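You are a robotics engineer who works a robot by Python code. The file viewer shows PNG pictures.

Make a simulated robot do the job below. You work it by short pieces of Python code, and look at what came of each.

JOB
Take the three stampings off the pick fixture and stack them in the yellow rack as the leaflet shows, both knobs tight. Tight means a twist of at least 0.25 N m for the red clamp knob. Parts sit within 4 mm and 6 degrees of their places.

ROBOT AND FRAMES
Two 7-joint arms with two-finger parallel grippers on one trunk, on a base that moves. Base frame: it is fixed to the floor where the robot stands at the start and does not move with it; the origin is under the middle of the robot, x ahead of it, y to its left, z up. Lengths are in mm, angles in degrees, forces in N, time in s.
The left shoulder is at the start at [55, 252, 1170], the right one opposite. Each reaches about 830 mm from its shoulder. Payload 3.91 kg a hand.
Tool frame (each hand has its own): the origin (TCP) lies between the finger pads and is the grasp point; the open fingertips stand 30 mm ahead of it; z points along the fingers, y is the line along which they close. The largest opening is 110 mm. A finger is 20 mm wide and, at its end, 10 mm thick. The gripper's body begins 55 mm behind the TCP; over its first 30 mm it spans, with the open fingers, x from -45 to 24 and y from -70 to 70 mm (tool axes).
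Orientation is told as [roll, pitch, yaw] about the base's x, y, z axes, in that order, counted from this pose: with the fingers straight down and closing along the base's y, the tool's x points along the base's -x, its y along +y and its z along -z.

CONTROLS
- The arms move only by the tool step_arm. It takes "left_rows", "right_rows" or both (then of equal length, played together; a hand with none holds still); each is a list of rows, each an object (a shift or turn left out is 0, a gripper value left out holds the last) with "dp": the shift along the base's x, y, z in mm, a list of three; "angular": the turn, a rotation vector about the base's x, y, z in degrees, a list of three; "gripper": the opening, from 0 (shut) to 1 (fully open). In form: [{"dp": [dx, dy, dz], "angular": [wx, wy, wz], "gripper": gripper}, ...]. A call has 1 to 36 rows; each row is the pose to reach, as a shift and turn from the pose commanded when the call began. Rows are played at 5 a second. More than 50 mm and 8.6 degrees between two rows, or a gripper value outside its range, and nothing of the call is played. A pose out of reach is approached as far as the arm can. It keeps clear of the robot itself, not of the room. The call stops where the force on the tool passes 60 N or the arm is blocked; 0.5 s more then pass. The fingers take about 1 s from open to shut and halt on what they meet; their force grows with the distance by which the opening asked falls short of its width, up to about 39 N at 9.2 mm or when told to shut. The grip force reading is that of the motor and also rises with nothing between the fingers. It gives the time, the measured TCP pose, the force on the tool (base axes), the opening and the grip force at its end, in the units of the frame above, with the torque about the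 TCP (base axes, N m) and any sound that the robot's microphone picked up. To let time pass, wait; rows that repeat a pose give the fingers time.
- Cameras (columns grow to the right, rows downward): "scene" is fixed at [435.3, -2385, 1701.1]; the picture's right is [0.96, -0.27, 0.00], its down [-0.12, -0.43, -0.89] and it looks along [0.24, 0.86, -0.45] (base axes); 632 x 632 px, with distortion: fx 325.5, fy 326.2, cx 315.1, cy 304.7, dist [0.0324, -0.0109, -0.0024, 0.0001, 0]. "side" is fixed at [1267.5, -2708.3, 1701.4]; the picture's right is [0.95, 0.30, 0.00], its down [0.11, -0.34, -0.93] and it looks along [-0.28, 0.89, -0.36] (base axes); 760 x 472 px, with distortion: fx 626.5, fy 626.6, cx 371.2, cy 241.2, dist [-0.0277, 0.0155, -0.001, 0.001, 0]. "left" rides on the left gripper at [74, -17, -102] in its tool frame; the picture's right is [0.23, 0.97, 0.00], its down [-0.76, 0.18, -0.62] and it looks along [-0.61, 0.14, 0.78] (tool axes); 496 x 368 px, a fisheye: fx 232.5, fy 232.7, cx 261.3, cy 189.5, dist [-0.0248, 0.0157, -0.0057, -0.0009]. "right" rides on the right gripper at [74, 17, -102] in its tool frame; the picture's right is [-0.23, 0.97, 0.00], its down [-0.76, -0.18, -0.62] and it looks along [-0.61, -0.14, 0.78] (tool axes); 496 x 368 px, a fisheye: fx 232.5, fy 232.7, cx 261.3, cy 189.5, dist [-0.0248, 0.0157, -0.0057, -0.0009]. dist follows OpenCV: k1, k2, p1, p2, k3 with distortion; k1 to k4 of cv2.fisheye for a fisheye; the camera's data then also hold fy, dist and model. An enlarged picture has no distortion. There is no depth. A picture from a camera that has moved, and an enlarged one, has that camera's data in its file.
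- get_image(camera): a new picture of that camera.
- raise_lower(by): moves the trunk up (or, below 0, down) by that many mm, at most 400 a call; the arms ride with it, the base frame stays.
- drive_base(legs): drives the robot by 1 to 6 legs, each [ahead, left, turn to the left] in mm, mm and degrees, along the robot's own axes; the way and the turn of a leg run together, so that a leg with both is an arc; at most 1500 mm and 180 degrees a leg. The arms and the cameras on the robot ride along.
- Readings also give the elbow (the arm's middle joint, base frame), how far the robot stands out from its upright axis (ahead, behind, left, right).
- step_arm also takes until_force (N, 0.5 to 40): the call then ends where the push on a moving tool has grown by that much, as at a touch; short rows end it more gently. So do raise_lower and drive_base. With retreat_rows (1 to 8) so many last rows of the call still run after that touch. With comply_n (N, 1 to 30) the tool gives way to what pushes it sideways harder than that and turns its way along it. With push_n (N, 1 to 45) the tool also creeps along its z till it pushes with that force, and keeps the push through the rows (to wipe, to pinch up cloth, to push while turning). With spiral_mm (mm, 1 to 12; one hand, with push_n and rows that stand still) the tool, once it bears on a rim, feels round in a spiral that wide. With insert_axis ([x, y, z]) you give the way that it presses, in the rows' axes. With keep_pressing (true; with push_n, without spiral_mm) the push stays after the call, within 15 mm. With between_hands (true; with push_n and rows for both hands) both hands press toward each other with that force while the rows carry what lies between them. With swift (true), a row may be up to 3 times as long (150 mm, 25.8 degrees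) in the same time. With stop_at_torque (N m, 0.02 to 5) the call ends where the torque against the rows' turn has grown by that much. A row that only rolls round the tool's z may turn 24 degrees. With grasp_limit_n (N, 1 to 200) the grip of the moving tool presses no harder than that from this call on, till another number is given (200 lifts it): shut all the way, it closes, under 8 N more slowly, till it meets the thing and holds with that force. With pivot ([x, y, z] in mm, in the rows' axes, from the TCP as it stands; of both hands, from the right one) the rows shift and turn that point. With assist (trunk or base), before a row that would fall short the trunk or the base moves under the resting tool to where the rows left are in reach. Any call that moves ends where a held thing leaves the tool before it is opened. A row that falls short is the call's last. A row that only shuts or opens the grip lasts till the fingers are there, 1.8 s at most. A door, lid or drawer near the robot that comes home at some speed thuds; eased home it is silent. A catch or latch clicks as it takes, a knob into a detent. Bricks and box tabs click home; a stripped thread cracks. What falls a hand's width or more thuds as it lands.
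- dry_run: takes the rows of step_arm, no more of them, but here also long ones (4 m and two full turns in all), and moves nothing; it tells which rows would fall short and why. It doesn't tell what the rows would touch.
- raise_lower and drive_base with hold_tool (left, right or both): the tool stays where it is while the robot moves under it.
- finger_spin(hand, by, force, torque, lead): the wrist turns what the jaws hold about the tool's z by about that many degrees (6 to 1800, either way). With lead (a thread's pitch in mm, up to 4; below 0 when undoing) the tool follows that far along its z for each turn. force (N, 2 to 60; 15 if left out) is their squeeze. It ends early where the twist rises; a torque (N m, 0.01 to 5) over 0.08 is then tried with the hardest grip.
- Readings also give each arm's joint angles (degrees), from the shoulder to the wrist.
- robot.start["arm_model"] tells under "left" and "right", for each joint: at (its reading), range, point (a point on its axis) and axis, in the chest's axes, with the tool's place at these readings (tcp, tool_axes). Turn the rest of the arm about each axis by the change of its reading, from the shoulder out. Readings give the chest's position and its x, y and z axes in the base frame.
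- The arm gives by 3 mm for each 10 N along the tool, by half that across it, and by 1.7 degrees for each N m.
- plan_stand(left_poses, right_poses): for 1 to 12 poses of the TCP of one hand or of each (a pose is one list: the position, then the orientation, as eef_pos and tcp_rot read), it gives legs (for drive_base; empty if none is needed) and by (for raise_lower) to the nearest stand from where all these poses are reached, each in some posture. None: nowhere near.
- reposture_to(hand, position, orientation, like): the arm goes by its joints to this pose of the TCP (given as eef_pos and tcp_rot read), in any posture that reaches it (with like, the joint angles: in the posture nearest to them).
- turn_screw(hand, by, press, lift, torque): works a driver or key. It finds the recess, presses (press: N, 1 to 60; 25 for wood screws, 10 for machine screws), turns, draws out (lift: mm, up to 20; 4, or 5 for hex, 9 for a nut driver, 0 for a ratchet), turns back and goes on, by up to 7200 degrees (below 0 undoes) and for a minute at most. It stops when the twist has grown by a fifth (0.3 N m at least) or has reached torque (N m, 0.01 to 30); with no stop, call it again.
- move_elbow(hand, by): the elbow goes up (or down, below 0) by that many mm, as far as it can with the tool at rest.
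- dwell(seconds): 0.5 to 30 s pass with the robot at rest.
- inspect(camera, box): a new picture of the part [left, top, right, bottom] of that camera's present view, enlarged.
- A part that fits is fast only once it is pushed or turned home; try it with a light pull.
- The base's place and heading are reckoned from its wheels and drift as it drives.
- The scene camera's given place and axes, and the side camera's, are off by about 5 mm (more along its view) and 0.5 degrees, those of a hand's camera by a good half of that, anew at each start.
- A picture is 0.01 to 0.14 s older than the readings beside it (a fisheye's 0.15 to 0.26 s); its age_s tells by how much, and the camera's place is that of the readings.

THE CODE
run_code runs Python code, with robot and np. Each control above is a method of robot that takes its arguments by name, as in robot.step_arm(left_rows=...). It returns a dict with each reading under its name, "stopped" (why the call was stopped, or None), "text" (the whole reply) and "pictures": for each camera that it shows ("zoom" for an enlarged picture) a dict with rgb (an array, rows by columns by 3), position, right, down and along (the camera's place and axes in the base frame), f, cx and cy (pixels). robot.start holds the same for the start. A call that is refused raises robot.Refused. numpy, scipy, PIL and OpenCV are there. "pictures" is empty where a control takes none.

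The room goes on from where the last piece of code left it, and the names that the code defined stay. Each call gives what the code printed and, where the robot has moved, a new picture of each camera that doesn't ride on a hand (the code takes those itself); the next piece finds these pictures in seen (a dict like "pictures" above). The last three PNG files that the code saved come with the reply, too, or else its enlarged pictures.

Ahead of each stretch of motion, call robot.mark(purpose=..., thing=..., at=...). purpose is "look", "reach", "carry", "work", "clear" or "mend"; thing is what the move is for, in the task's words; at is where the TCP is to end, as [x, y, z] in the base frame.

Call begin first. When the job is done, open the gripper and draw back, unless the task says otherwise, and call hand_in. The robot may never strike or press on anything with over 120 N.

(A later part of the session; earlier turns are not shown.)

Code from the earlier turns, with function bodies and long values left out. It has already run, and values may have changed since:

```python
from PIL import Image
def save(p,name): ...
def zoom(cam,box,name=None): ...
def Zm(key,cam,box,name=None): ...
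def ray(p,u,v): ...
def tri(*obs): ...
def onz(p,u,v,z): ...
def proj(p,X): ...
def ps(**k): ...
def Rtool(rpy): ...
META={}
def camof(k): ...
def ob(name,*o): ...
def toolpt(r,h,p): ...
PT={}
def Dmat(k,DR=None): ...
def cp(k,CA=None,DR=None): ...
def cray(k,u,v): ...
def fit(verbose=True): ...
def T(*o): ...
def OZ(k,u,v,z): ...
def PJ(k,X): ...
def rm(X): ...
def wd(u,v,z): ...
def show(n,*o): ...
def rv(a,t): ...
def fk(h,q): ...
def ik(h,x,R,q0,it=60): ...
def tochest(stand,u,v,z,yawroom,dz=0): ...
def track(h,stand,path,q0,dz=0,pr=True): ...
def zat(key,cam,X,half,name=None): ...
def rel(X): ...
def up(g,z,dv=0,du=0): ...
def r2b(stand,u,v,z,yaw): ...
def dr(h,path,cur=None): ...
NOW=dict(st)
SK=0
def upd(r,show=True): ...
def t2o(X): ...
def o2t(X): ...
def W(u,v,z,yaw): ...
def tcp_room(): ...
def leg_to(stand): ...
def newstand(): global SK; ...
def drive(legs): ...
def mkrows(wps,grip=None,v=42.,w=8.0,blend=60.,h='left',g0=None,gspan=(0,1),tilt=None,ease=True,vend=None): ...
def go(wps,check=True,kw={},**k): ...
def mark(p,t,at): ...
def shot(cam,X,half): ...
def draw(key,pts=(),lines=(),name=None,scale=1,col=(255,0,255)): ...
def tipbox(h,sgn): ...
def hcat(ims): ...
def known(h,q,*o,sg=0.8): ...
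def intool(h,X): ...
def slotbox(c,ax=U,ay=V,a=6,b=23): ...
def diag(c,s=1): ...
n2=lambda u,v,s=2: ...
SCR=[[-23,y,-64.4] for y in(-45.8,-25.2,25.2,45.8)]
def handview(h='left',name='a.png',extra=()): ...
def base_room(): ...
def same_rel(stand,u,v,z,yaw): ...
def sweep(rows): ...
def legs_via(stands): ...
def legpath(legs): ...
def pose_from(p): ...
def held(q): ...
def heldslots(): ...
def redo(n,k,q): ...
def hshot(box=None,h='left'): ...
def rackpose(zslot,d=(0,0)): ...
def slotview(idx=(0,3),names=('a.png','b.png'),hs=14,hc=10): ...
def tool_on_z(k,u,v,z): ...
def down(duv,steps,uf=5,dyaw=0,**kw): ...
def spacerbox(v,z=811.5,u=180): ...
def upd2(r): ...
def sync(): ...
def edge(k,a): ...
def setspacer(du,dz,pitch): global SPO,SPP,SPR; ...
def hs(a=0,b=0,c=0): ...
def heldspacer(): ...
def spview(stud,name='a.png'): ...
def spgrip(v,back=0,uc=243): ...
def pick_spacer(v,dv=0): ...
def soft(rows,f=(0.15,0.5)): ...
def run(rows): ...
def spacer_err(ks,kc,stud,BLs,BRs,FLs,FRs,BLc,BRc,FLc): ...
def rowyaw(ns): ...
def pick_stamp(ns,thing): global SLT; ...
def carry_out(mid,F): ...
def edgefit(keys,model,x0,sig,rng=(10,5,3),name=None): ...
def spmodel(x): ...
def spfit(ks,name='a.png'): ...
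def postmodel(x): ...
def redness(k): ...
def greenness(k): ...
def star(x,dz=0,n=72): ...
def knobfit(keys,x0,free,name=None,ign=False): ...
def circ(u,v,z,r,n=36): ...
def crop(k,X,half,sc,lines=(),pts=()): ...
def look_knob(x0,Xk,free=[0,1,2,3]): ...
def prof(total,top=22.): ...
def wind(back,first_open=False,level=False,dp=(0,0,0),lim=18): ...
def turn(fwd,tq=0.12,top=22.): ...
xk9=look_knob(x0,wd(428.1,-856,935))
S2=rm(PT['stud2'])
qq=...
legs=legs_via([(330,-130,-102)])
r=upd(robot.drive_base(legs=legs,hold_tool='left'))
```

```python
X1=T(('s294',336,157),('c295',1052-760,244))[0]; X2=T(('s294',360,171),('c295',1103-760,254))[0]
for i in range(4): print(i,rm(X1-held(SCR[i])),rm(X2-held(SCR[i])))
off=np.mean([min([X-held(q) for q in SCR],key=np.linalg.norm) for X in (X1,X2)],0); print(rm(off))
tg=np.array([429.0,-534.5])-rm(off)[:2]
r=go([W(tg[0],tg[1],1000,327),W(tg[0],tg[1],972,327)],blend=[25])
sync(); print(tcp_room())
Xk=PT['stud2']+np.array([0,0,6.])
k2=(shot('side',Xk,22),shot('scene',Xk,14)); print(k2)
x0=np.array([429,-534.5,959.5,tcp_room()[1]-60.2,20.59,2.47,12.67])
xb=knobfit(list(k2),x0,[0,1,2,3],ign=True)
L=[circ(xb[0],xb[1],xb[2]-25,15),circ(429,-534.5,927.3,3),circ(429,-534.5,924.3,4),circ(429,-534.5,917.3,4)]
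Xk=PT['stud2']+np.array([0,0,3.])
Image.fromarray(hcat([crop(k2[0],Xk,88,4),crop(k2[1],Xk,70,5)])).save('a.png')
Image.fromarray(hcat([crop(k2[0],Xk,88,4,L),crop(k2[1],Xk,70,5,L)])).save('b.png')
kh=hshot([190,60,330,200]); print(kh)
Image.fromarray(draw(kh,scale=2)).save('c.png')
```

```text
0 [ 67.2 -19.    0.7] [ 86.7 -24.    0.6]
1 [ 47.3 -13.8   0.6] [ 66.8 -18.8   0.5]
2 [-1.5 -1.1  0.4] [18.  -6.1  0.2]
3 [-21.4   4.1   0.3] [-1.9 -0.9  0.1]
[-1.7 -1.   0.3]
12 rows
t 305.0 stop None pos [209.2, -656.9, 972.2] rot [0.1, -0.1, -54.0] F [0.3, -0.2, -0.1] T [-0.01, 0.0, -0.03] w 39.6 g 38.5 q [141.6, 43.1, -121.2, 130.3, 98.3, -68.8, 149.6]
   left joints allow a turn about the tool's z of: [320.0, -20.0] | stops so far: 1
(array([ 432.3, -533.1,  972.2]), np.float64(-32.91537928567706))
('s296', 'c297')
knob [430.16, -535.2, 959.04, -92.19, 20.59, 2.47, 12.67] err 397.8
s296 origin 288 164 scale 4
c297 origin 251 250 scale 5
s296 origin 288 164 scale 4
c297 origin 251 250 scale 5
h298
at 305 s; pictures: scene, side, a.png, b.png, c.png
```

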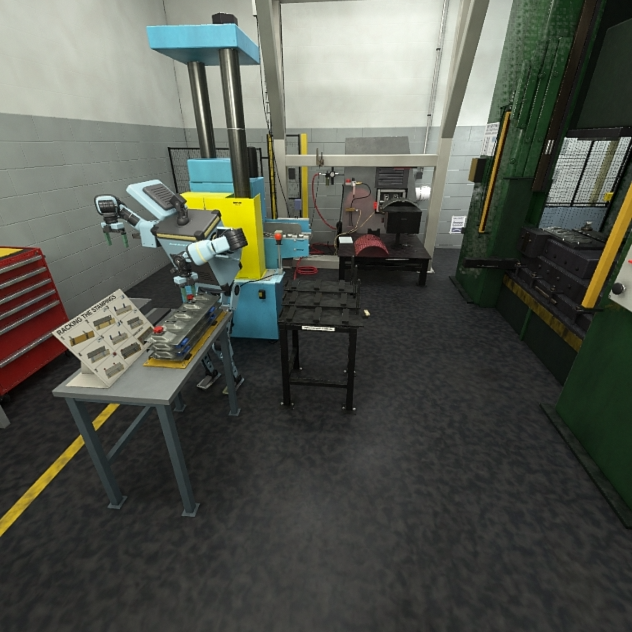

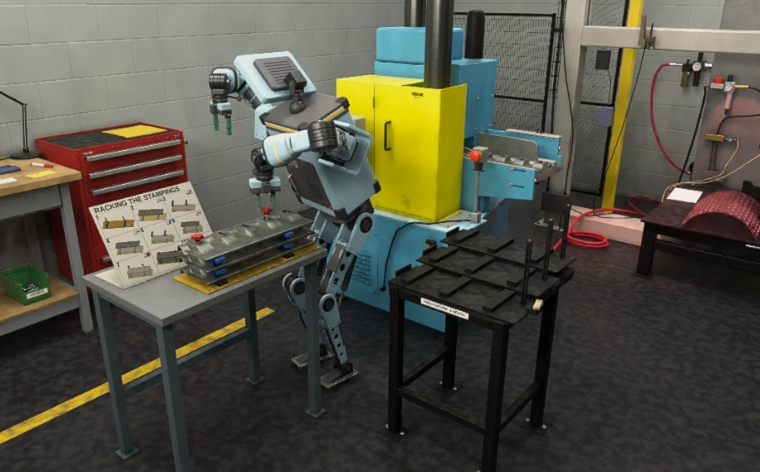

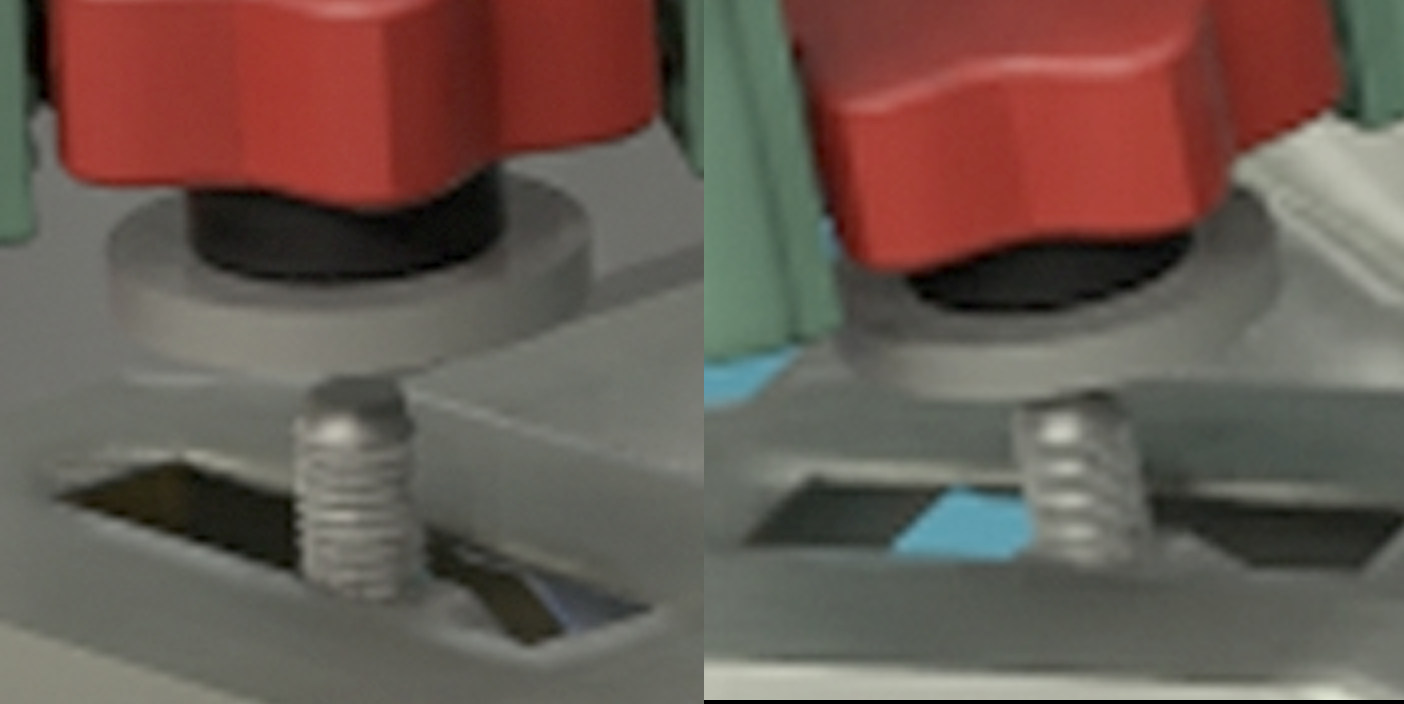

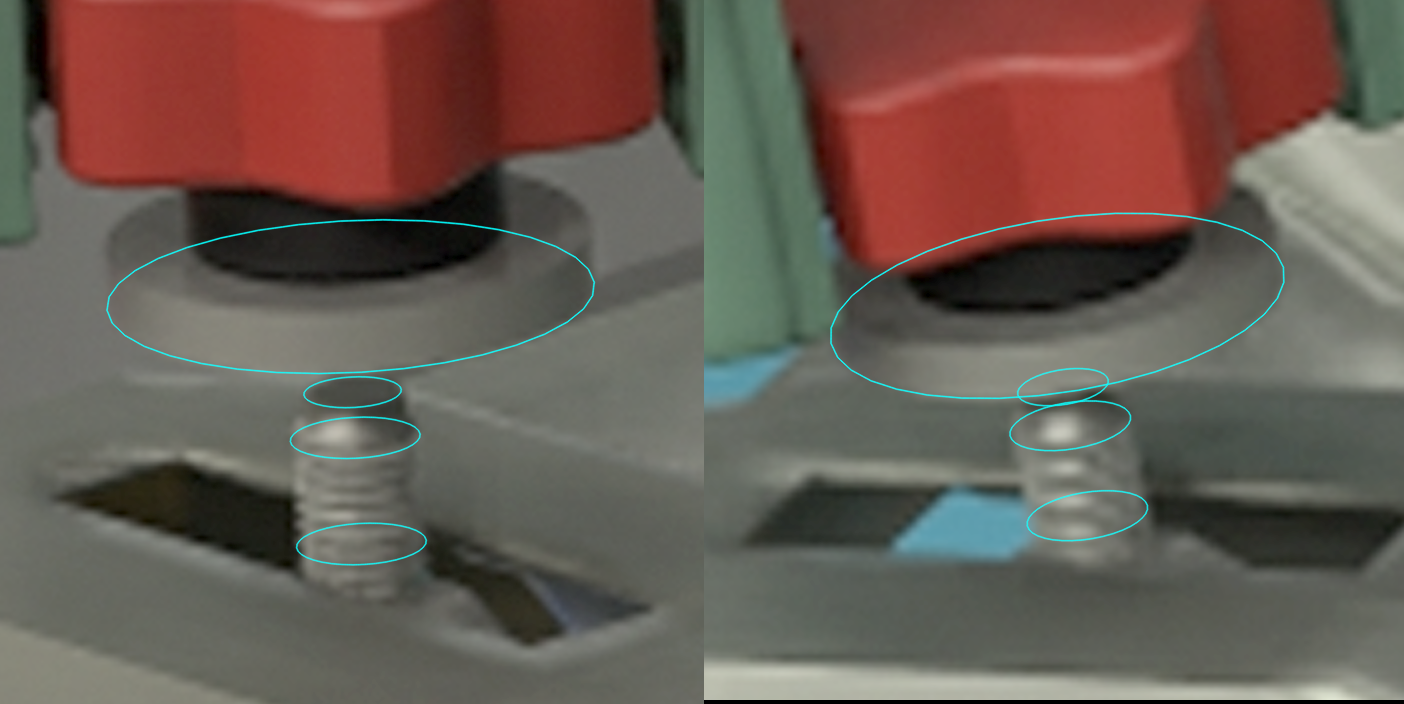

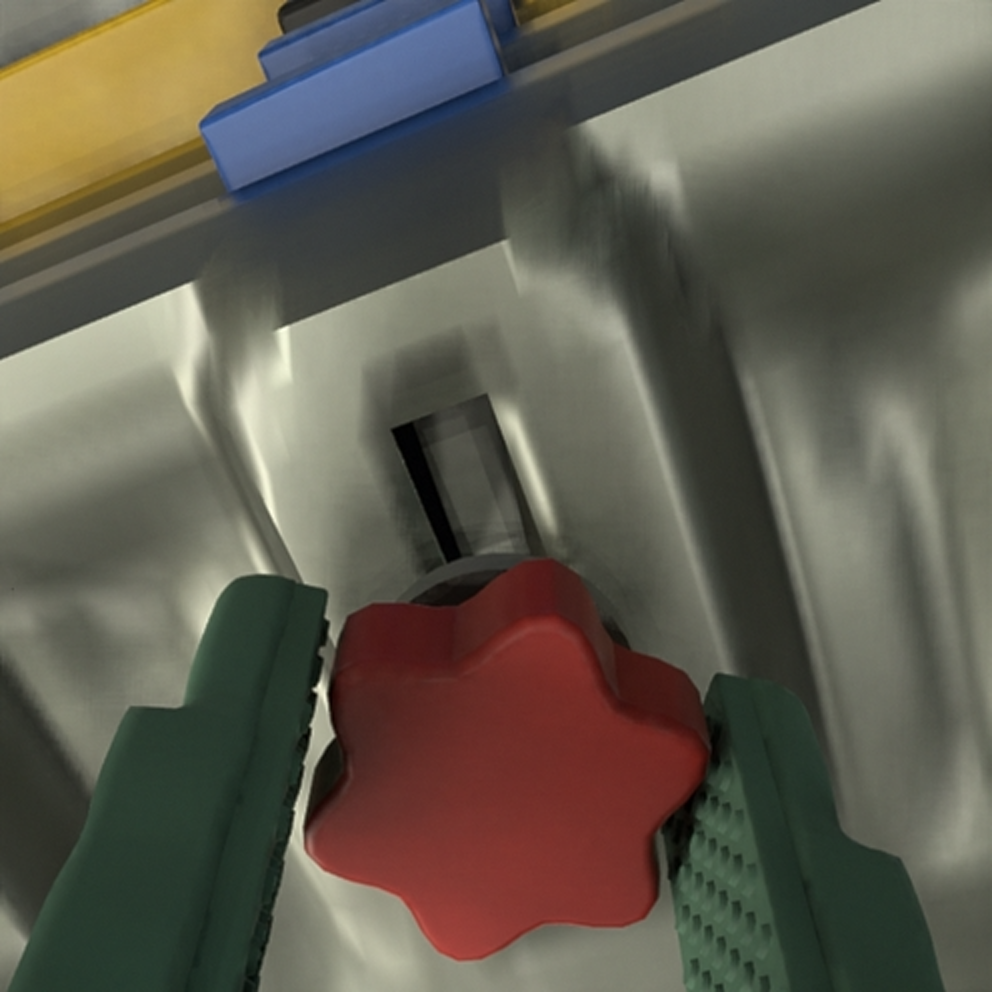

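```python
zt=rm(o2t(META[kh][2]))[2]; ztop=zt-12.2; dz=ztop-xb[2]
xh=knobfit([kh],np.r_[432,-533,ztop,xb[3:]],[0,1,3],ign=True)
for zs,rel in ((914.5,(24.3,-0.2)),(916,(24.15,-0.5))):
    b=[rm(OZ(kh,*n2(*p),zs+dz)) for p in [(391,429),(487,394)]]
    st=np.mean(b,0)[:2]+rel; print(np.round(b,1).tolist(),'stud',st,'delta',st-xh[:2])
st=np.cumsum([6,12,18]+[22]*11+[16,10,6])
print(robot.dry_run(left_rows=[{'dp':[0,0,-10]}]+[{'dp':[0,0,-10],'angular':[0,0,float(-a)]} for a in st])['text'])
```

```text
knob [434.22, -533.98, 960.01, -92.83, 20.59, 2.47, 12.67] err 721.0
[[410.1, -538.9, 915.5], [410.0, -527.3, 915.5]] stud [ 434.4 -533.3] delta [0.1 0.7]
[[409.6, -538.6, 917.0], [409.6, -527.1, 917.0]] stud [ 433.7 -533.4] delta [-0.5  0.6]
every row is in reach
at 305 s; pictures: scene, side
```

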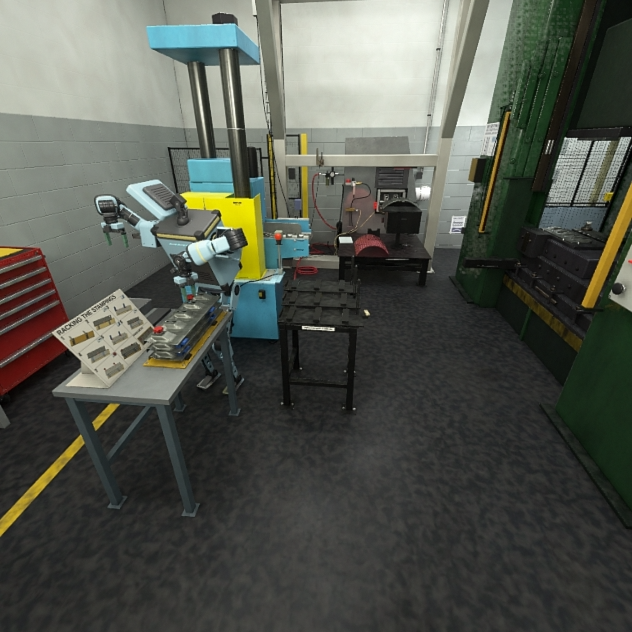

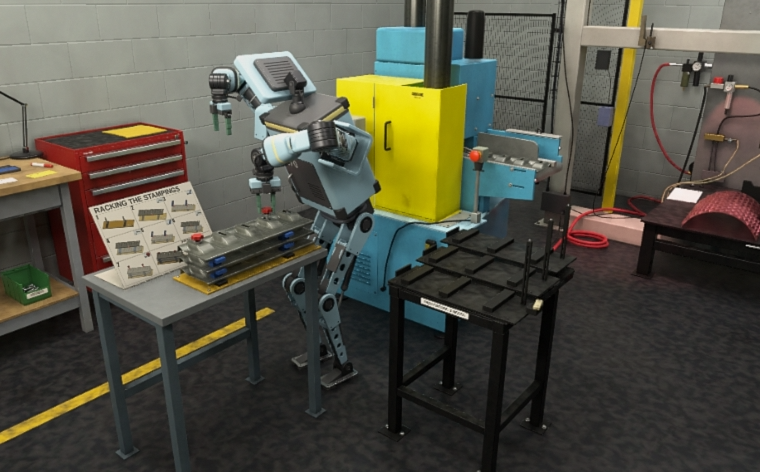

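```python
r=down((-0.7,0.65),[2,2,2,1.5,1.5,1,1,1,1],uf=3)
sync(); print(tcp_room())
x0=xb.copy(); x0[:3]+=[-0.7,0.65,tcp_room()[0][2]-972.2]
XS=wd(429,-534.5,935)
xb2=look_knob(x0,XS)
```

```text
t 307.6 stop stopped in row 9 (left hand): the force on the tool changed by as much as was asked; the commanded pose now lies on the row's line, as far along as the tool got pos [207.3, -657.0, 960.6] rot [0.0, 0.0, -54.0] F [-0.7, 0.6, -0.8] T [0.0, 0.08, 0.0] w 39.6 g 39.1 q [139.9, 42.6, -121.9, 130.4, 96.0, -67.7, 150.6]
   left joints allow a turn about the tool's z of: [320.0, -20.0] | stops so far: 1 | stopped in row 9 (left hand): the force on the tool changed by as much as was asked; the commanded pose now lies on the row's line, as far along as the tool got
(array([ 431.1, -532.2,  960.3]), np.float64(-32.921987664337024))
('s299', 'c300')
knob [429.32, -534.69, 946.93, -92.47, 20.59, 2.47, 12.67] err 382.5
s299 origin 208 67 scale 2
c300 origin 153 157 scale 2
at 308 s; pictures: scene, side, a.png
```

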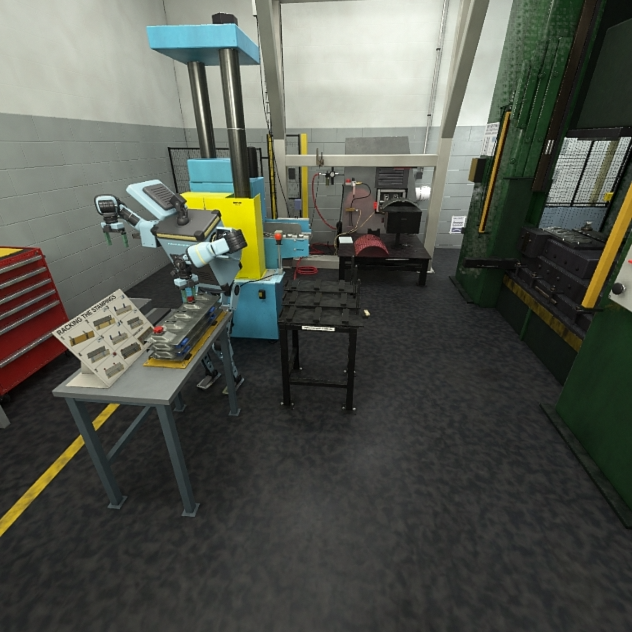

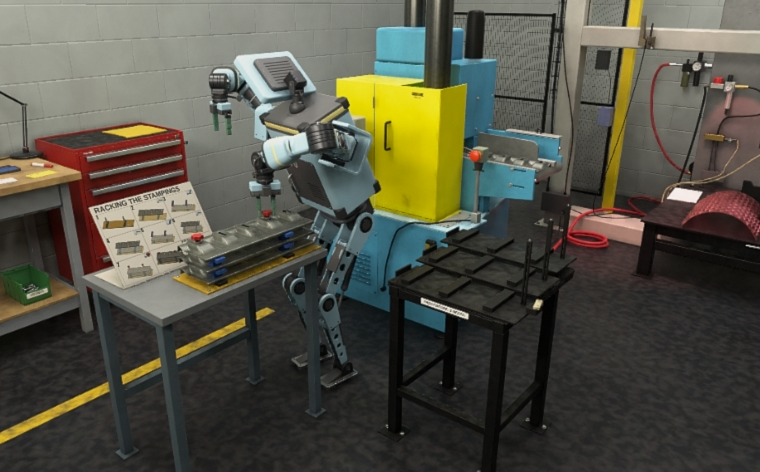

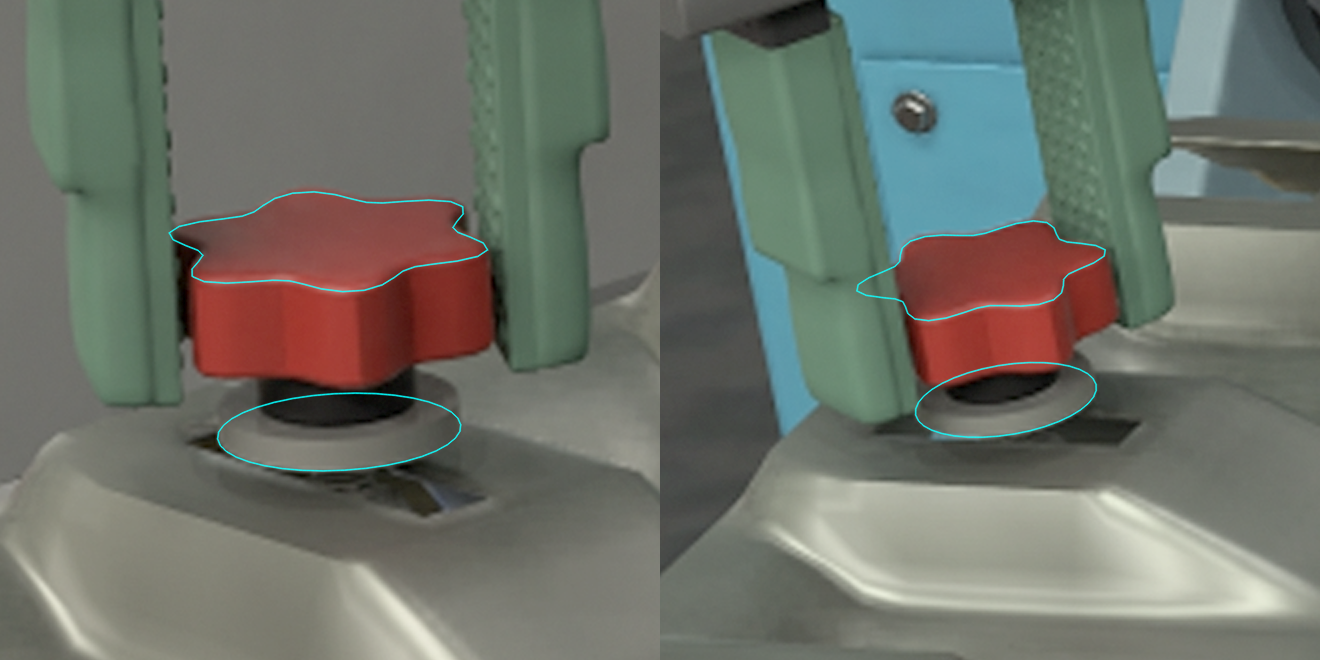

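```python
mark('work','second red clamp knob',W(431.1,-532.2,955,0)[:3])
rows=[{'angular':[0,0,float(-a)]} for a in prof(300,22)]
r=upd(robot.step_arm(left_rows=rows,push_n=5,stop_at_torque=0.2))
sync(); print(tcp_room())
x0=xb2.copy(); x0[2]-=1
xb3=look_knob(x0,XS)
```

```text
t 311.9 stop None pos [206.3, -655.8, 958.5] rot [-0.1, 0.0, 5.7] F [-1.8, 0.9, 1.4] T [0.0, -0.07, 0.05] w 39.6 g 39.1 q [124.3, 47.4, -104.4, 130.3, 90.8, -80.3, -149.0]
   left joints allow a turn about the tool's z of: [20.0, -320.0] | stops so far: 1
(array([ 429.7, -532.5,  958.9]), np.float64(26.795503876780515))
('s301', 'c302')
knob [428.84, -534.18, 945.9, -93.06, 20.59, 2.47, 12.67] err 45.1
s301 origin 208 67 scale 2
c302 origin 153 157 scale 2
at 312 s; pictures: scene, side, a.png
```

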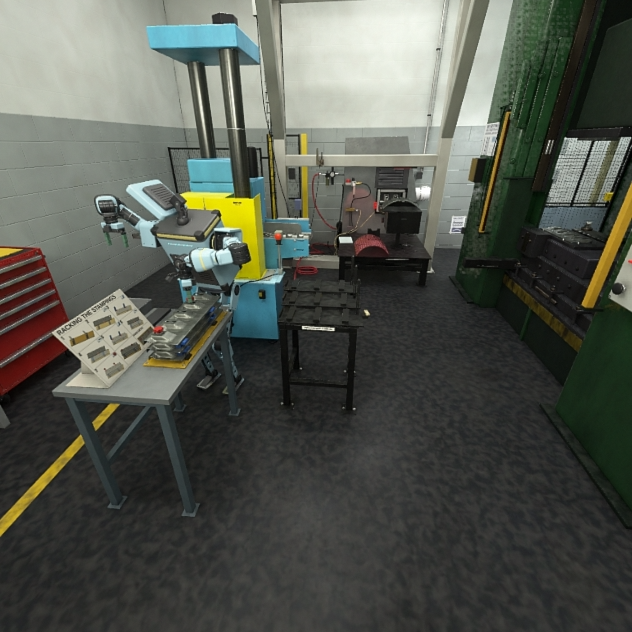

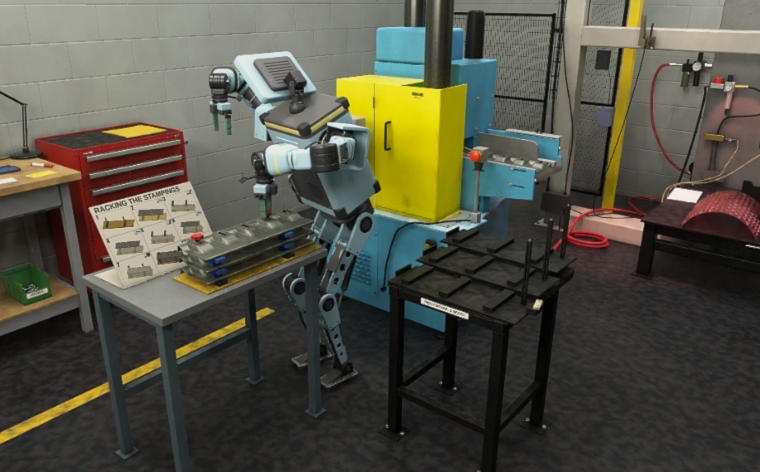

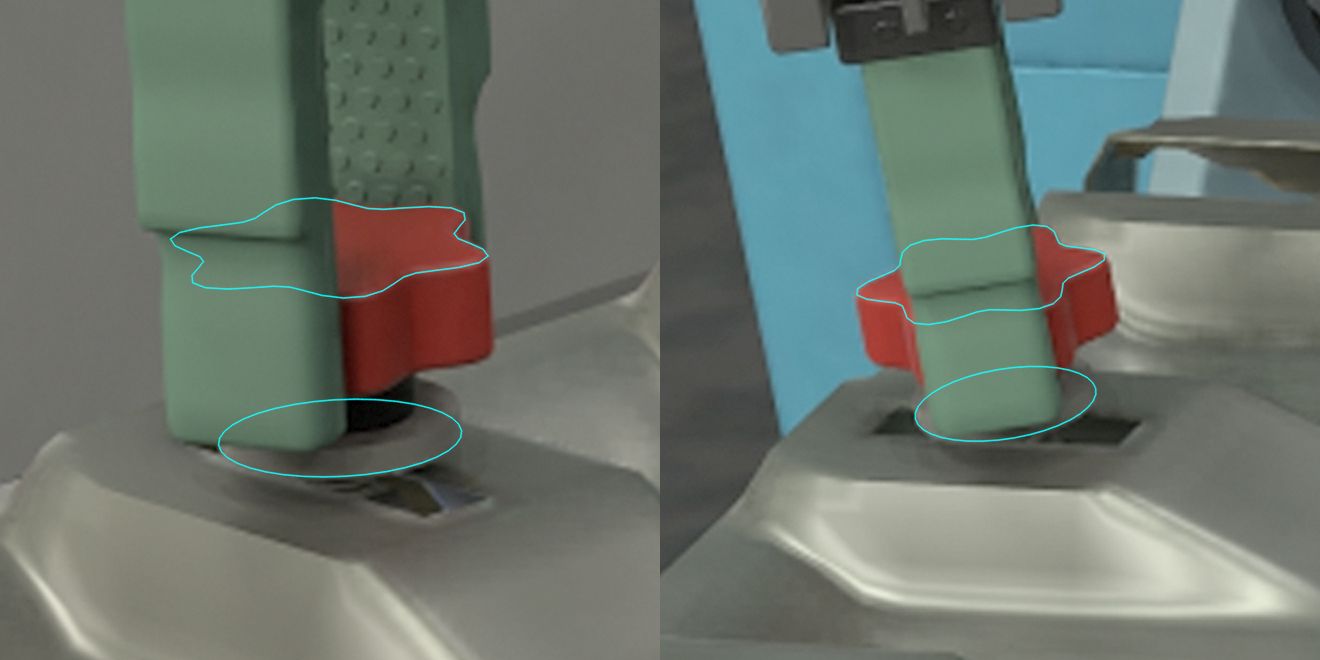

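```python
for i in range(3):
    r=wind(300,first_open=True)
    if not r or r['stopped']: break
    r=turn(300,top=22 if i<2 else 18,tq=0.15)
    if not r or r['stopped']: break
sync(); print(i,tcp_room())
x0=xb3.copy(); x0[2]-=1.04*(i+1); x0[3]=(tcp_room()[1]-60+30)%60-30
xb4=look_knob(x0,XS)
```

```text
t 317.0 stop None pos [207.7, -657.0, 958.2] rot [0.3, 0.0, -54.1] F [-0.3, 0.7, 0.2] T [0.0, 0.03, -0.01] w 39.6 g 14.9 q [125.1, 47.0, -106.2, 130.0, 91.1, -79.2, 151.0]
   left joints allow a turn about the tool's z of: [320.0, -20.0] | stops so far: 1
t 320.6 stop None pos [208.0, -656.9, 956.1] rot [0.3, 0.0, 5.9] F [1.0, 2.4, 0.1] T [0.02, 0.03, 0.05] w 40.1 g 18.3 q [125.3, 47.4, -105.5, 130.2, 91.4, -79.5, -149.1]
   left joints allow a turn about the tool's z of: [20.0, -320.0] | stops so far: 1
t 325.5 stop None pos [208.3, -657.0, 955.6] rot [0.2, -0.2, -54.2] F [-0.9, 0.2, -0.5] T [-0.02, 0.03, 0.0] w 39.7 g 14.9 q [124.1, 47.0, -105.8, 130.0, 90.3, -79.4, 151.0]
   left joints allow a turn about the tool's z of: [320.0, -20.0] | stops so far: 1
t 329.6 stop None pos [207.6, -657.1, 955.5] rot [0.1, -0.2, 6.0] F [-1.7, 0.0, -0.7] T [-0.02, 0.03, -0.06] w 39.7 g 15.4 q [124.2, 47.3, -105.2, 130.2, 90.5, -79.8, -148.7]
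   left joints allow a turn about the tool's z of: [20.0, -320.0] | stops so far: 1
t 335.6 stop None pos [208.0, -657.0, 958.5] rot [0.2, -0.1, -53.8] F [1.0, -0.3, 2.8] T [0.02, 0.0, -0.02] w 39.7 g 14.8 q [124.7, 47.0, -105.8, 130.1, 90.8, -79.5, 151.4]
   left joints allow a turn about the tool's z of: [320.0, -20.0] | stops so far: 1
t 339.8 stop None pos [207.7, -657.2, 956.1] rot [0.2, 0.0, 5.9] F [-1.9, 0.9, 5.8] T [0.0, -0.08, 0.08] w 39.7 g 15.0 q [123.4, 47.4, -105.0, 130.0, 90.2, -79.8, -149.1]
   left joints allow a turn about the tool's z of: [20.0, -320.0] | stops so far: 1
2 (array([ 430.7, -532.9,  956.5]), np.float64(26.935158059478397))
('s303', 'c304')
knob [428.85, -534.23, 942.82, 27.09, 20.59, 2.47, 12.67] err 48.0
s303 origin 208 67 scale 2
c304 origin 153 157 scale 2
at 340 s; pictures: scene, side, a.png
```

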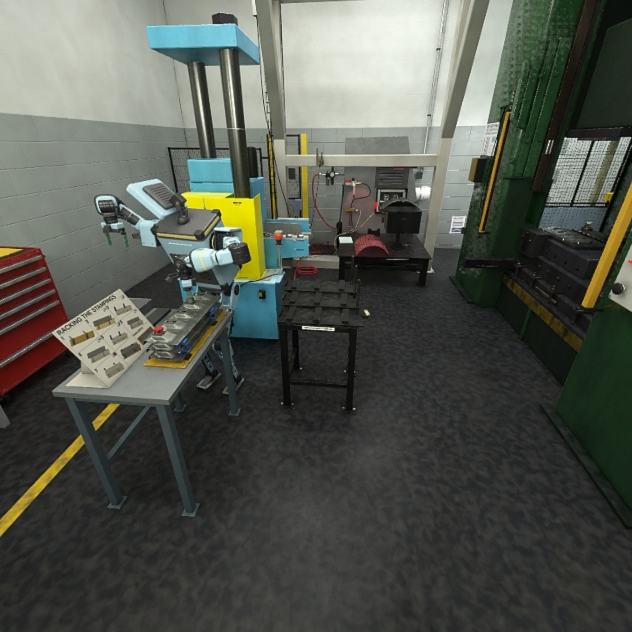

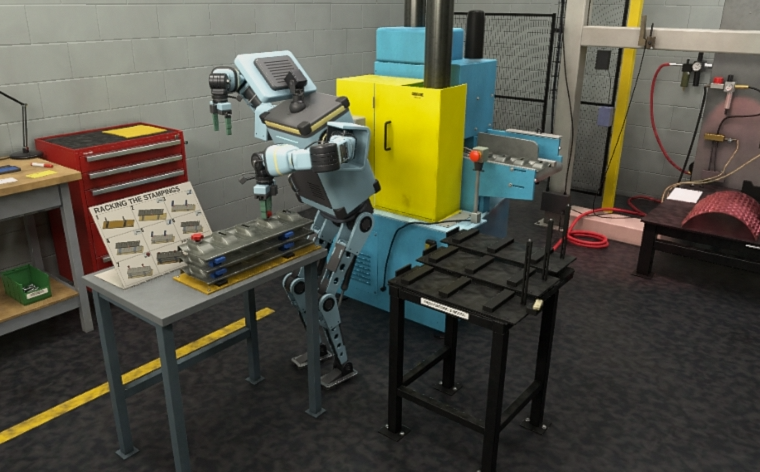

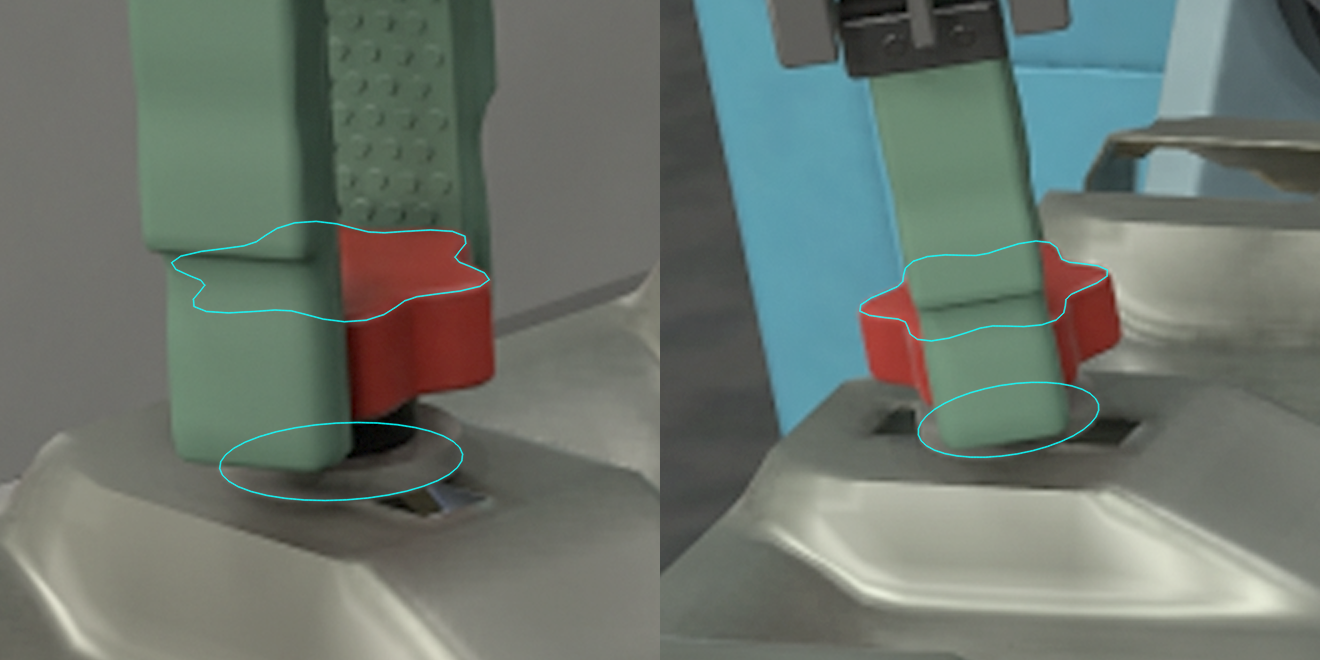

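```python
r=wind(300,first_open=True,lim=200)
if r and not r['stopped']: r=turn(290,top=10,tq=0.2)
sync(); print(tcp_room())
x0=xb4.copy(); x0[2]-=.8; x0[3]=(tcp_room()[1]-60+30)%60-30
xb5=look_knob(x0,XS)
```

```text
t 345.3 stop None pos [207.9, -656.8, 954.0] rot [0.4, 0.1, -54.0] F [0.4, -0.7, -0.6] T [-0.05, -0.02, 0.03] w 39.6 g 38.5 q [121.7, 47.2, -104.3, 129.7, 89.3, -80.3, 151.2]
   left joints allow a turn about the tool's z of: [320.0, -20.0] | stops so far: 1
t 351.5 stop stopped in row 27 (left hand): the torque grew by the amount asked; the commanded pose is now the measured one pos [207.8, -656.7, 954.0] rot [0.1, -0.1, 51.5] F [0.6, -0.8, -0.6] T [0.42, 0.3, -0.1] w 39.6 g 39.3 q [123.3, 47.5, -104.9, 130.2, 89.8, -79.6, -103.4]
   left joints allow a turn about the tool's z of: [60.0, -270.0] | stops so far: 1 | stopped in row 27 (left hand): the torque grew by the amount asked; the commanded pose is now the measured one
(array([ 430.6, -532.7,  954.5]), np.float64(72.51616529266028))
('s305', 'c306')
knob [429.16, -534.81, 942.01, 11.05, 20.59, 2.47, 12.67] err 56.8
s305 origin 208 67 scale 2
c306 origin 153 157 scale 2
at 352 s; pictures: scene, side, a.png
```

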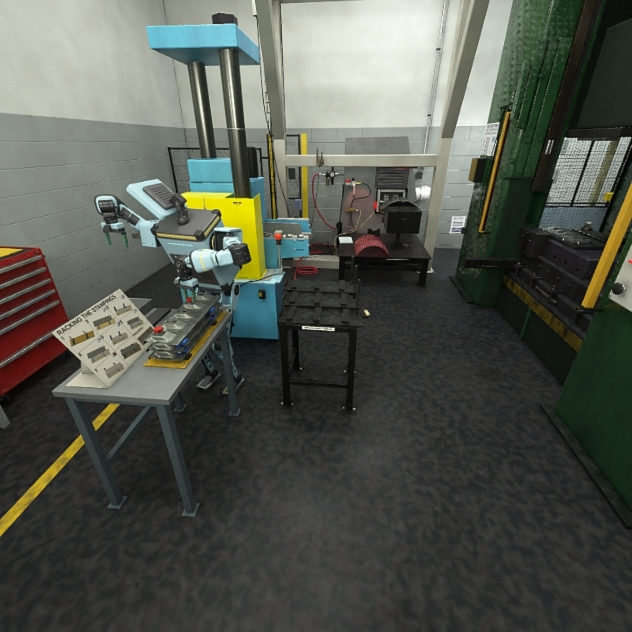

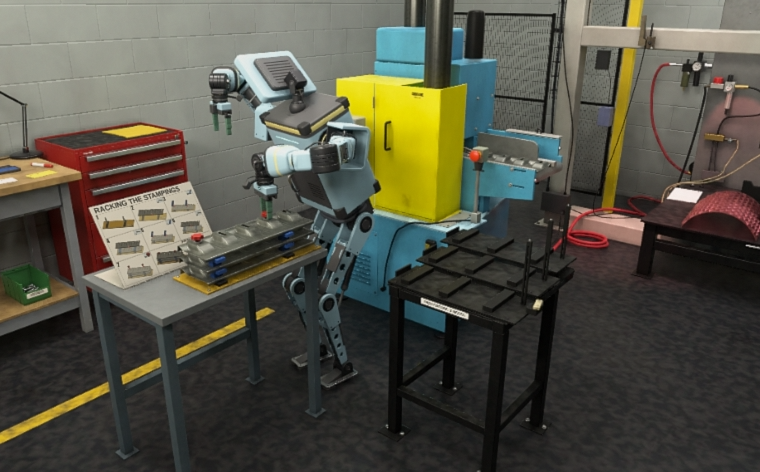

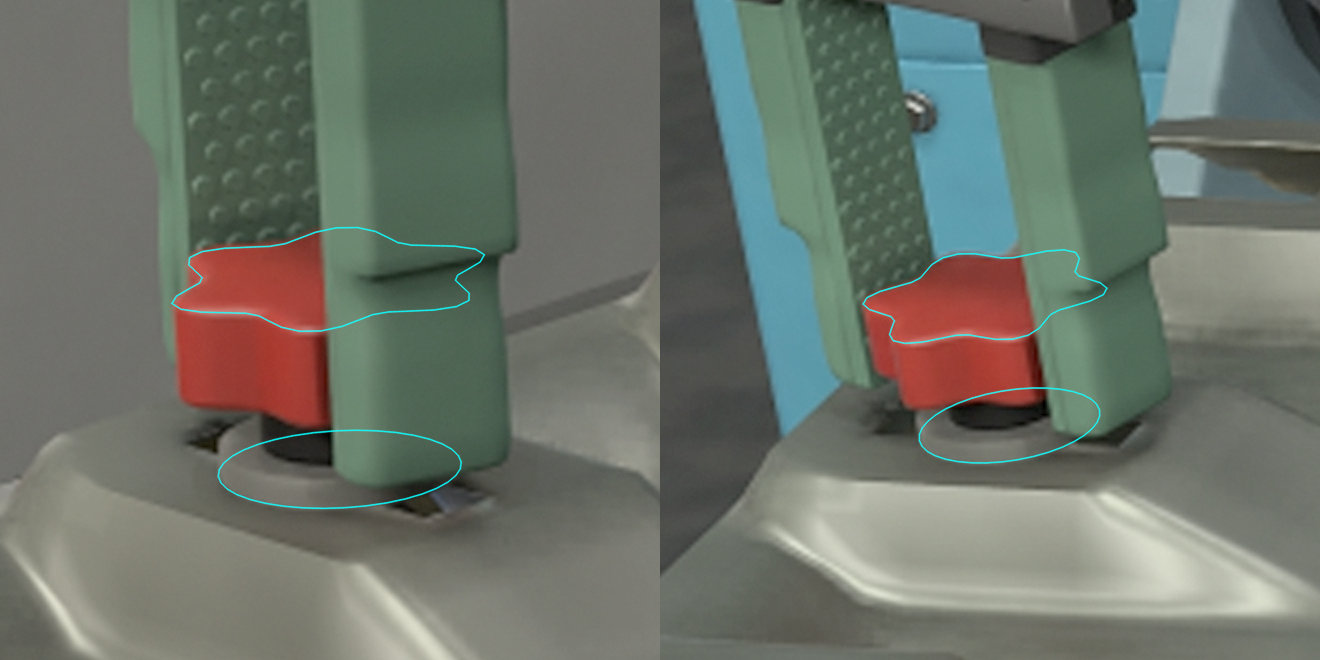

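```python
rows=[{'angular':[0,0,-float(a)]} for a in list(np.arange(3,36.1,3))+[36,36]]
r=upd(robot.step_arm(left_rows=rows,stop_at_torque=0.7))
r=upd(robot.dwell(seconds=0.5))
sync(); print(tcp_room())
x0=xb5.copy(); x0[3]-=33
xb6=look_knob(x0,XS)
```

```text
t 354.6 stop None pos [207.7, -656.7, 953.9] rot [0.1, -0.1, 15.7] F [-0.8, 2.4, -0.6] T [-0.44, -0.16, 0.2] w 39.6 g 39.0 q [123.4, 47.4, -104.7, 130.1, 90.2, -80.0, -139.0]
   left joints allow a turn about the tool's z of: [30.0, -310.0] | stops so far: 1
t 355.1 stop None pos [207.7, -656.7, 953.9] rot [0.2, -0.2, 15.5] F [-0.9, 2.4, 0.2] T [-0.58, -0.11, 0.34] w 39.6 g 39.3 q [123.5, 47.3, -104.7, 130.1, 90.2, -80.0, -139.2]
   stops so far: 1
(array([ 431.1, -532.3,  953.8]), np.float64(36.58900481737595))
('s307', 'c308')
knob [428.82, -534.33, 941.88, -22.77, 20.59, 2.47, 12.67] err 59.5
s307 origin 208 67 scale 2
c308 origin 153 157 scale 2
at 355 s; pictures: scene, side, a.png
```

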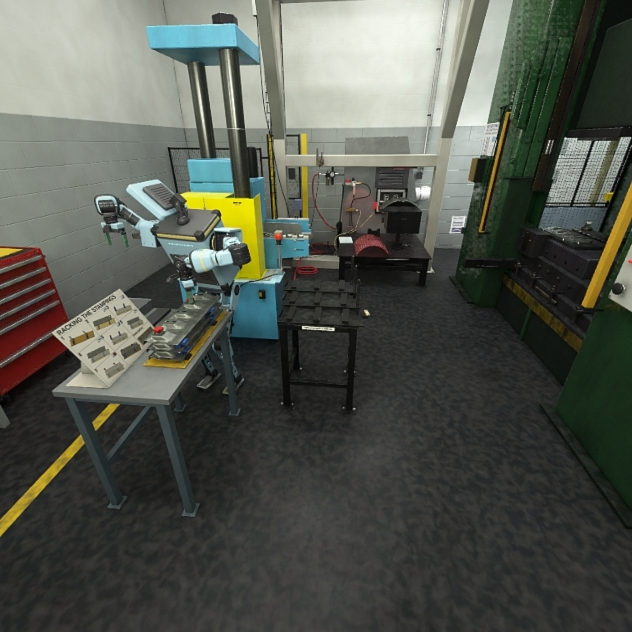

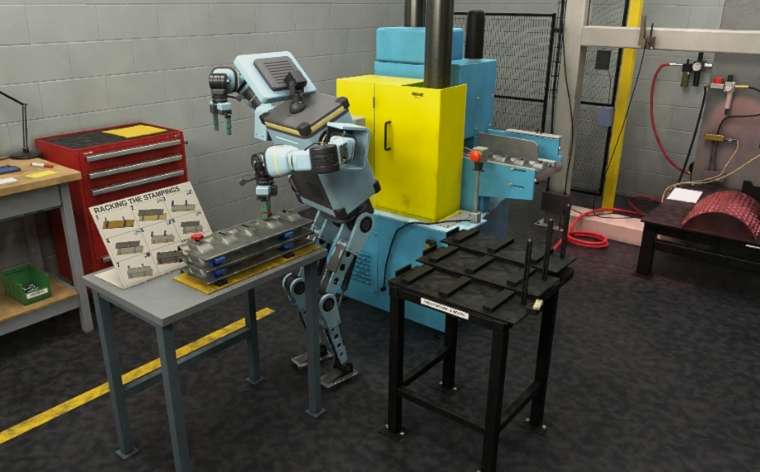

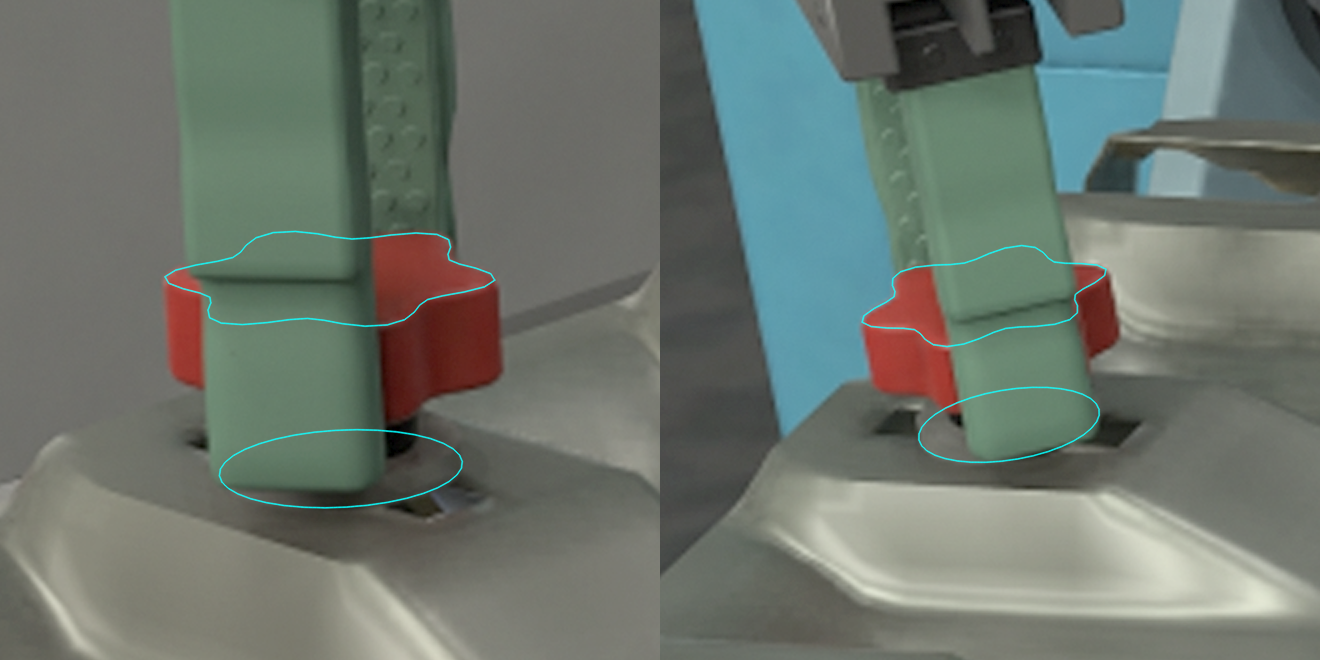

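```python
rows=[{'angular':[0,0,-float(a)]} for a in list(np.arange(3,21.1,3))+[21]]
r=upd(robot.step_arm(left_rows=rows,stop_at_torque=0.6))
for i in range(2): r=upd(robot.dwell(seconds=0.5))
sync(); print(tcp_room())
x0=xb6.copy(); x0[3]-=18
xb7=look_knob(x0,XS)
```

```text
t 356.7 stop None pos [207.6, -656.7, 953.9] rot [0.1, -0.4, -4.4] F [-1.1, -0.1, -0.5] T [0.36, -0.09, 0.53] w 39.6 g 38.8 q [123.9, 47.2, -105.0, 130.0, 90.4, -80.0, -159.2]
   left joints allow a turn about the tool's z of: [10.0, -330.0] | stops so far: 1
t 357.2 stop None pos [207.6, -656.7, 953.8] rot [0.2, -0.4, -4.8] F [-0.2, 0.5, -0.1] T [-0.27, 0.03, 0.47] w 39.6 g 39.0 q [123.9, 47.2, -105.0, 130.1, 90.4, -80.0, -159.6]
   stops so far: 1
t 357.7 stop None pos [207.6, -656.7, 953.8] rot [0.2, -0.3, -5.0] F [-0.2, 2.7, 0.0] T [-0.68, 0.09, 0.39] w 39.6 g 39.4 q [123.9, 47.2, -105.0, 130.0, 90.5, -80.0, -159.7]
   stops so far: 1
(array([ 430.5, -533.3,  953.6]), np.float64(16.08898038582521))
('s309', 'c310')
knob [429.01, -534.49, 941.77, -43.26, 20.59, 2.47, 12.67] err 78.8
s309 origin 208 67 scale 2
c310 origin 153 157 scale 2
at 358 s; pictures: scene, side, a.png
```

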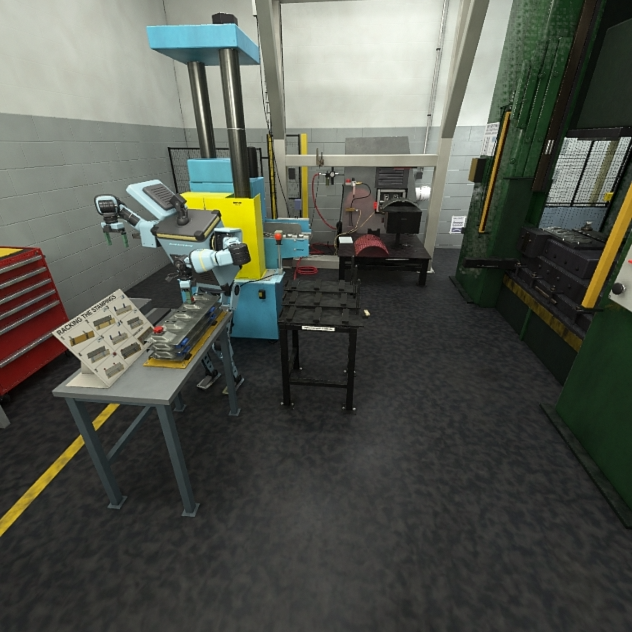

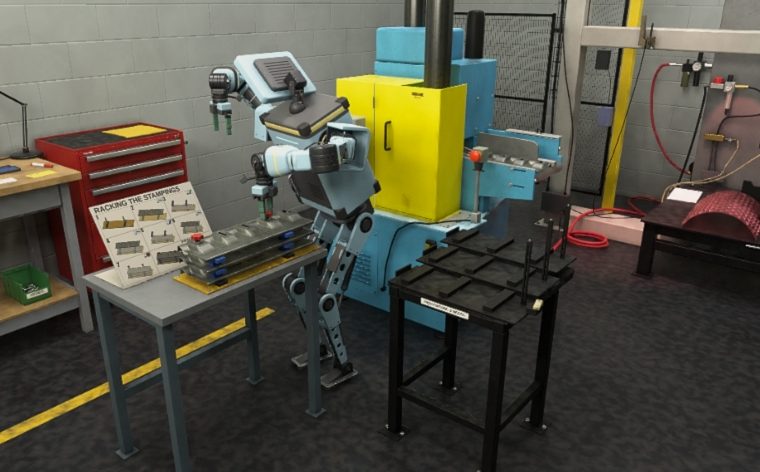

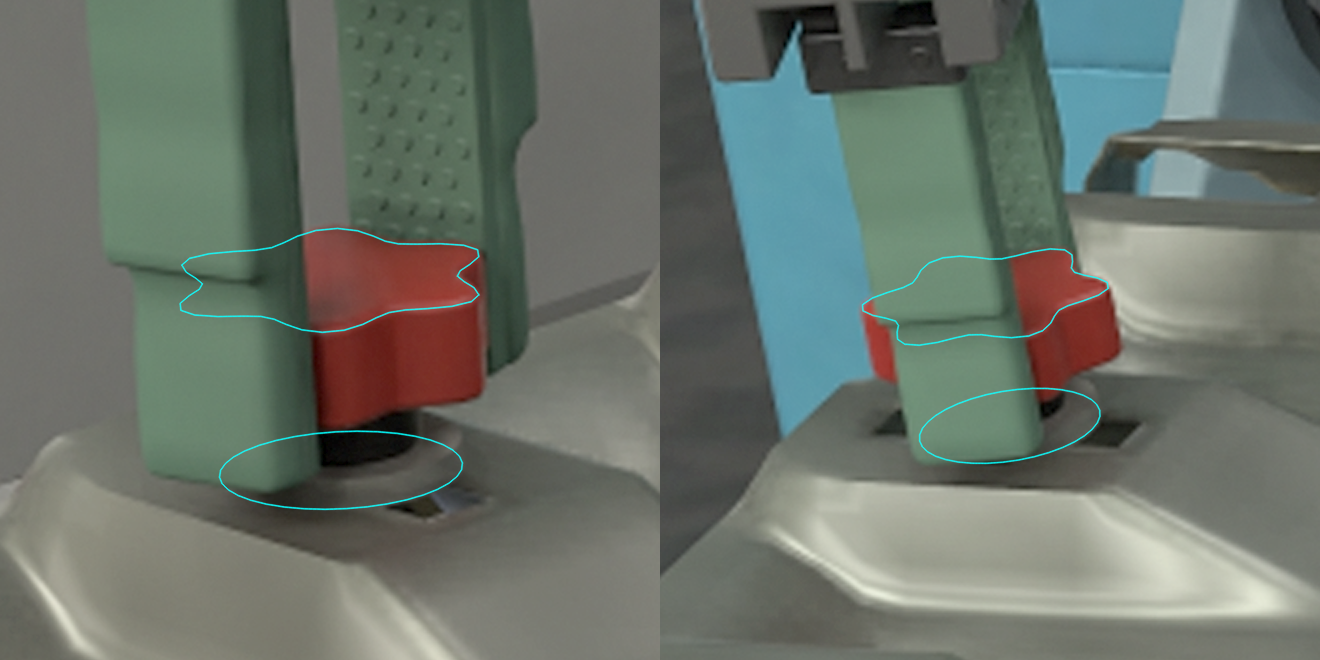

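```python
p,yw=tcp_room()
mark('clear','second red clamp knob',W(p[0]+60,p[1]-10,1085,yw)[:3])
rows=[{'gripper':56/110}]+mkrows([W(p[0],p[1],1030,yw),W(p[0]+60,p[1]-10,1085,yw)],grip=1.0,g0=56/110,gspan=(0.15,0.9),blend=30,v=36)
r=run(rows); sync(); print(tcp_room())
xb8=look_knob(xb7,XS); Image.open('a.png').save('b.png')
xk10=look_knob(xk9,wd(428.1,-856,935))
print('knob1 before',np.round(xk9[:4],2),'now',np.round(xk10[:4],2))
```

```text
8 rows
t 360.0 stop None pos [260.1, -688.9, 1086.9] rot [0.1, 0.0, -5.4] F [-0.3, -1.1, 0.5] T [0.0, -0.02, -0.02] w 110.0 g 0.0 q [139.5, 58.4, -96.2, 128.4, 109.9, -93.9, -172.2]
   left joints allow a turn about the tool's z of: [0.0, -350.0] | stops so far: 1
(array([ 490.4, -543.2, 1087.8]), np.float64(15.564956226800177))
('s311', 'c312')
knob [429.23, -534.83, 941.97, -43.61, 20.59, 2.47, 12.67] err 79.9
s311 origin 208 67 scale 2
c312 origin 153 157 scale 2
('s313', 'c314')
knob [427.58, -855.57, 941.93, -10.92, 20.59, 2.47, 12.67] err 103.3
s313 origin 219 71 scale 2
c314 origin 156 145 scale 2
knob1 before [ 427.5 -855.5  941.8  -10.8] now [ 427.6 -855.6  941.9  -10.9]
at 360 s; pictures: scene, side, b.png, a.png
```

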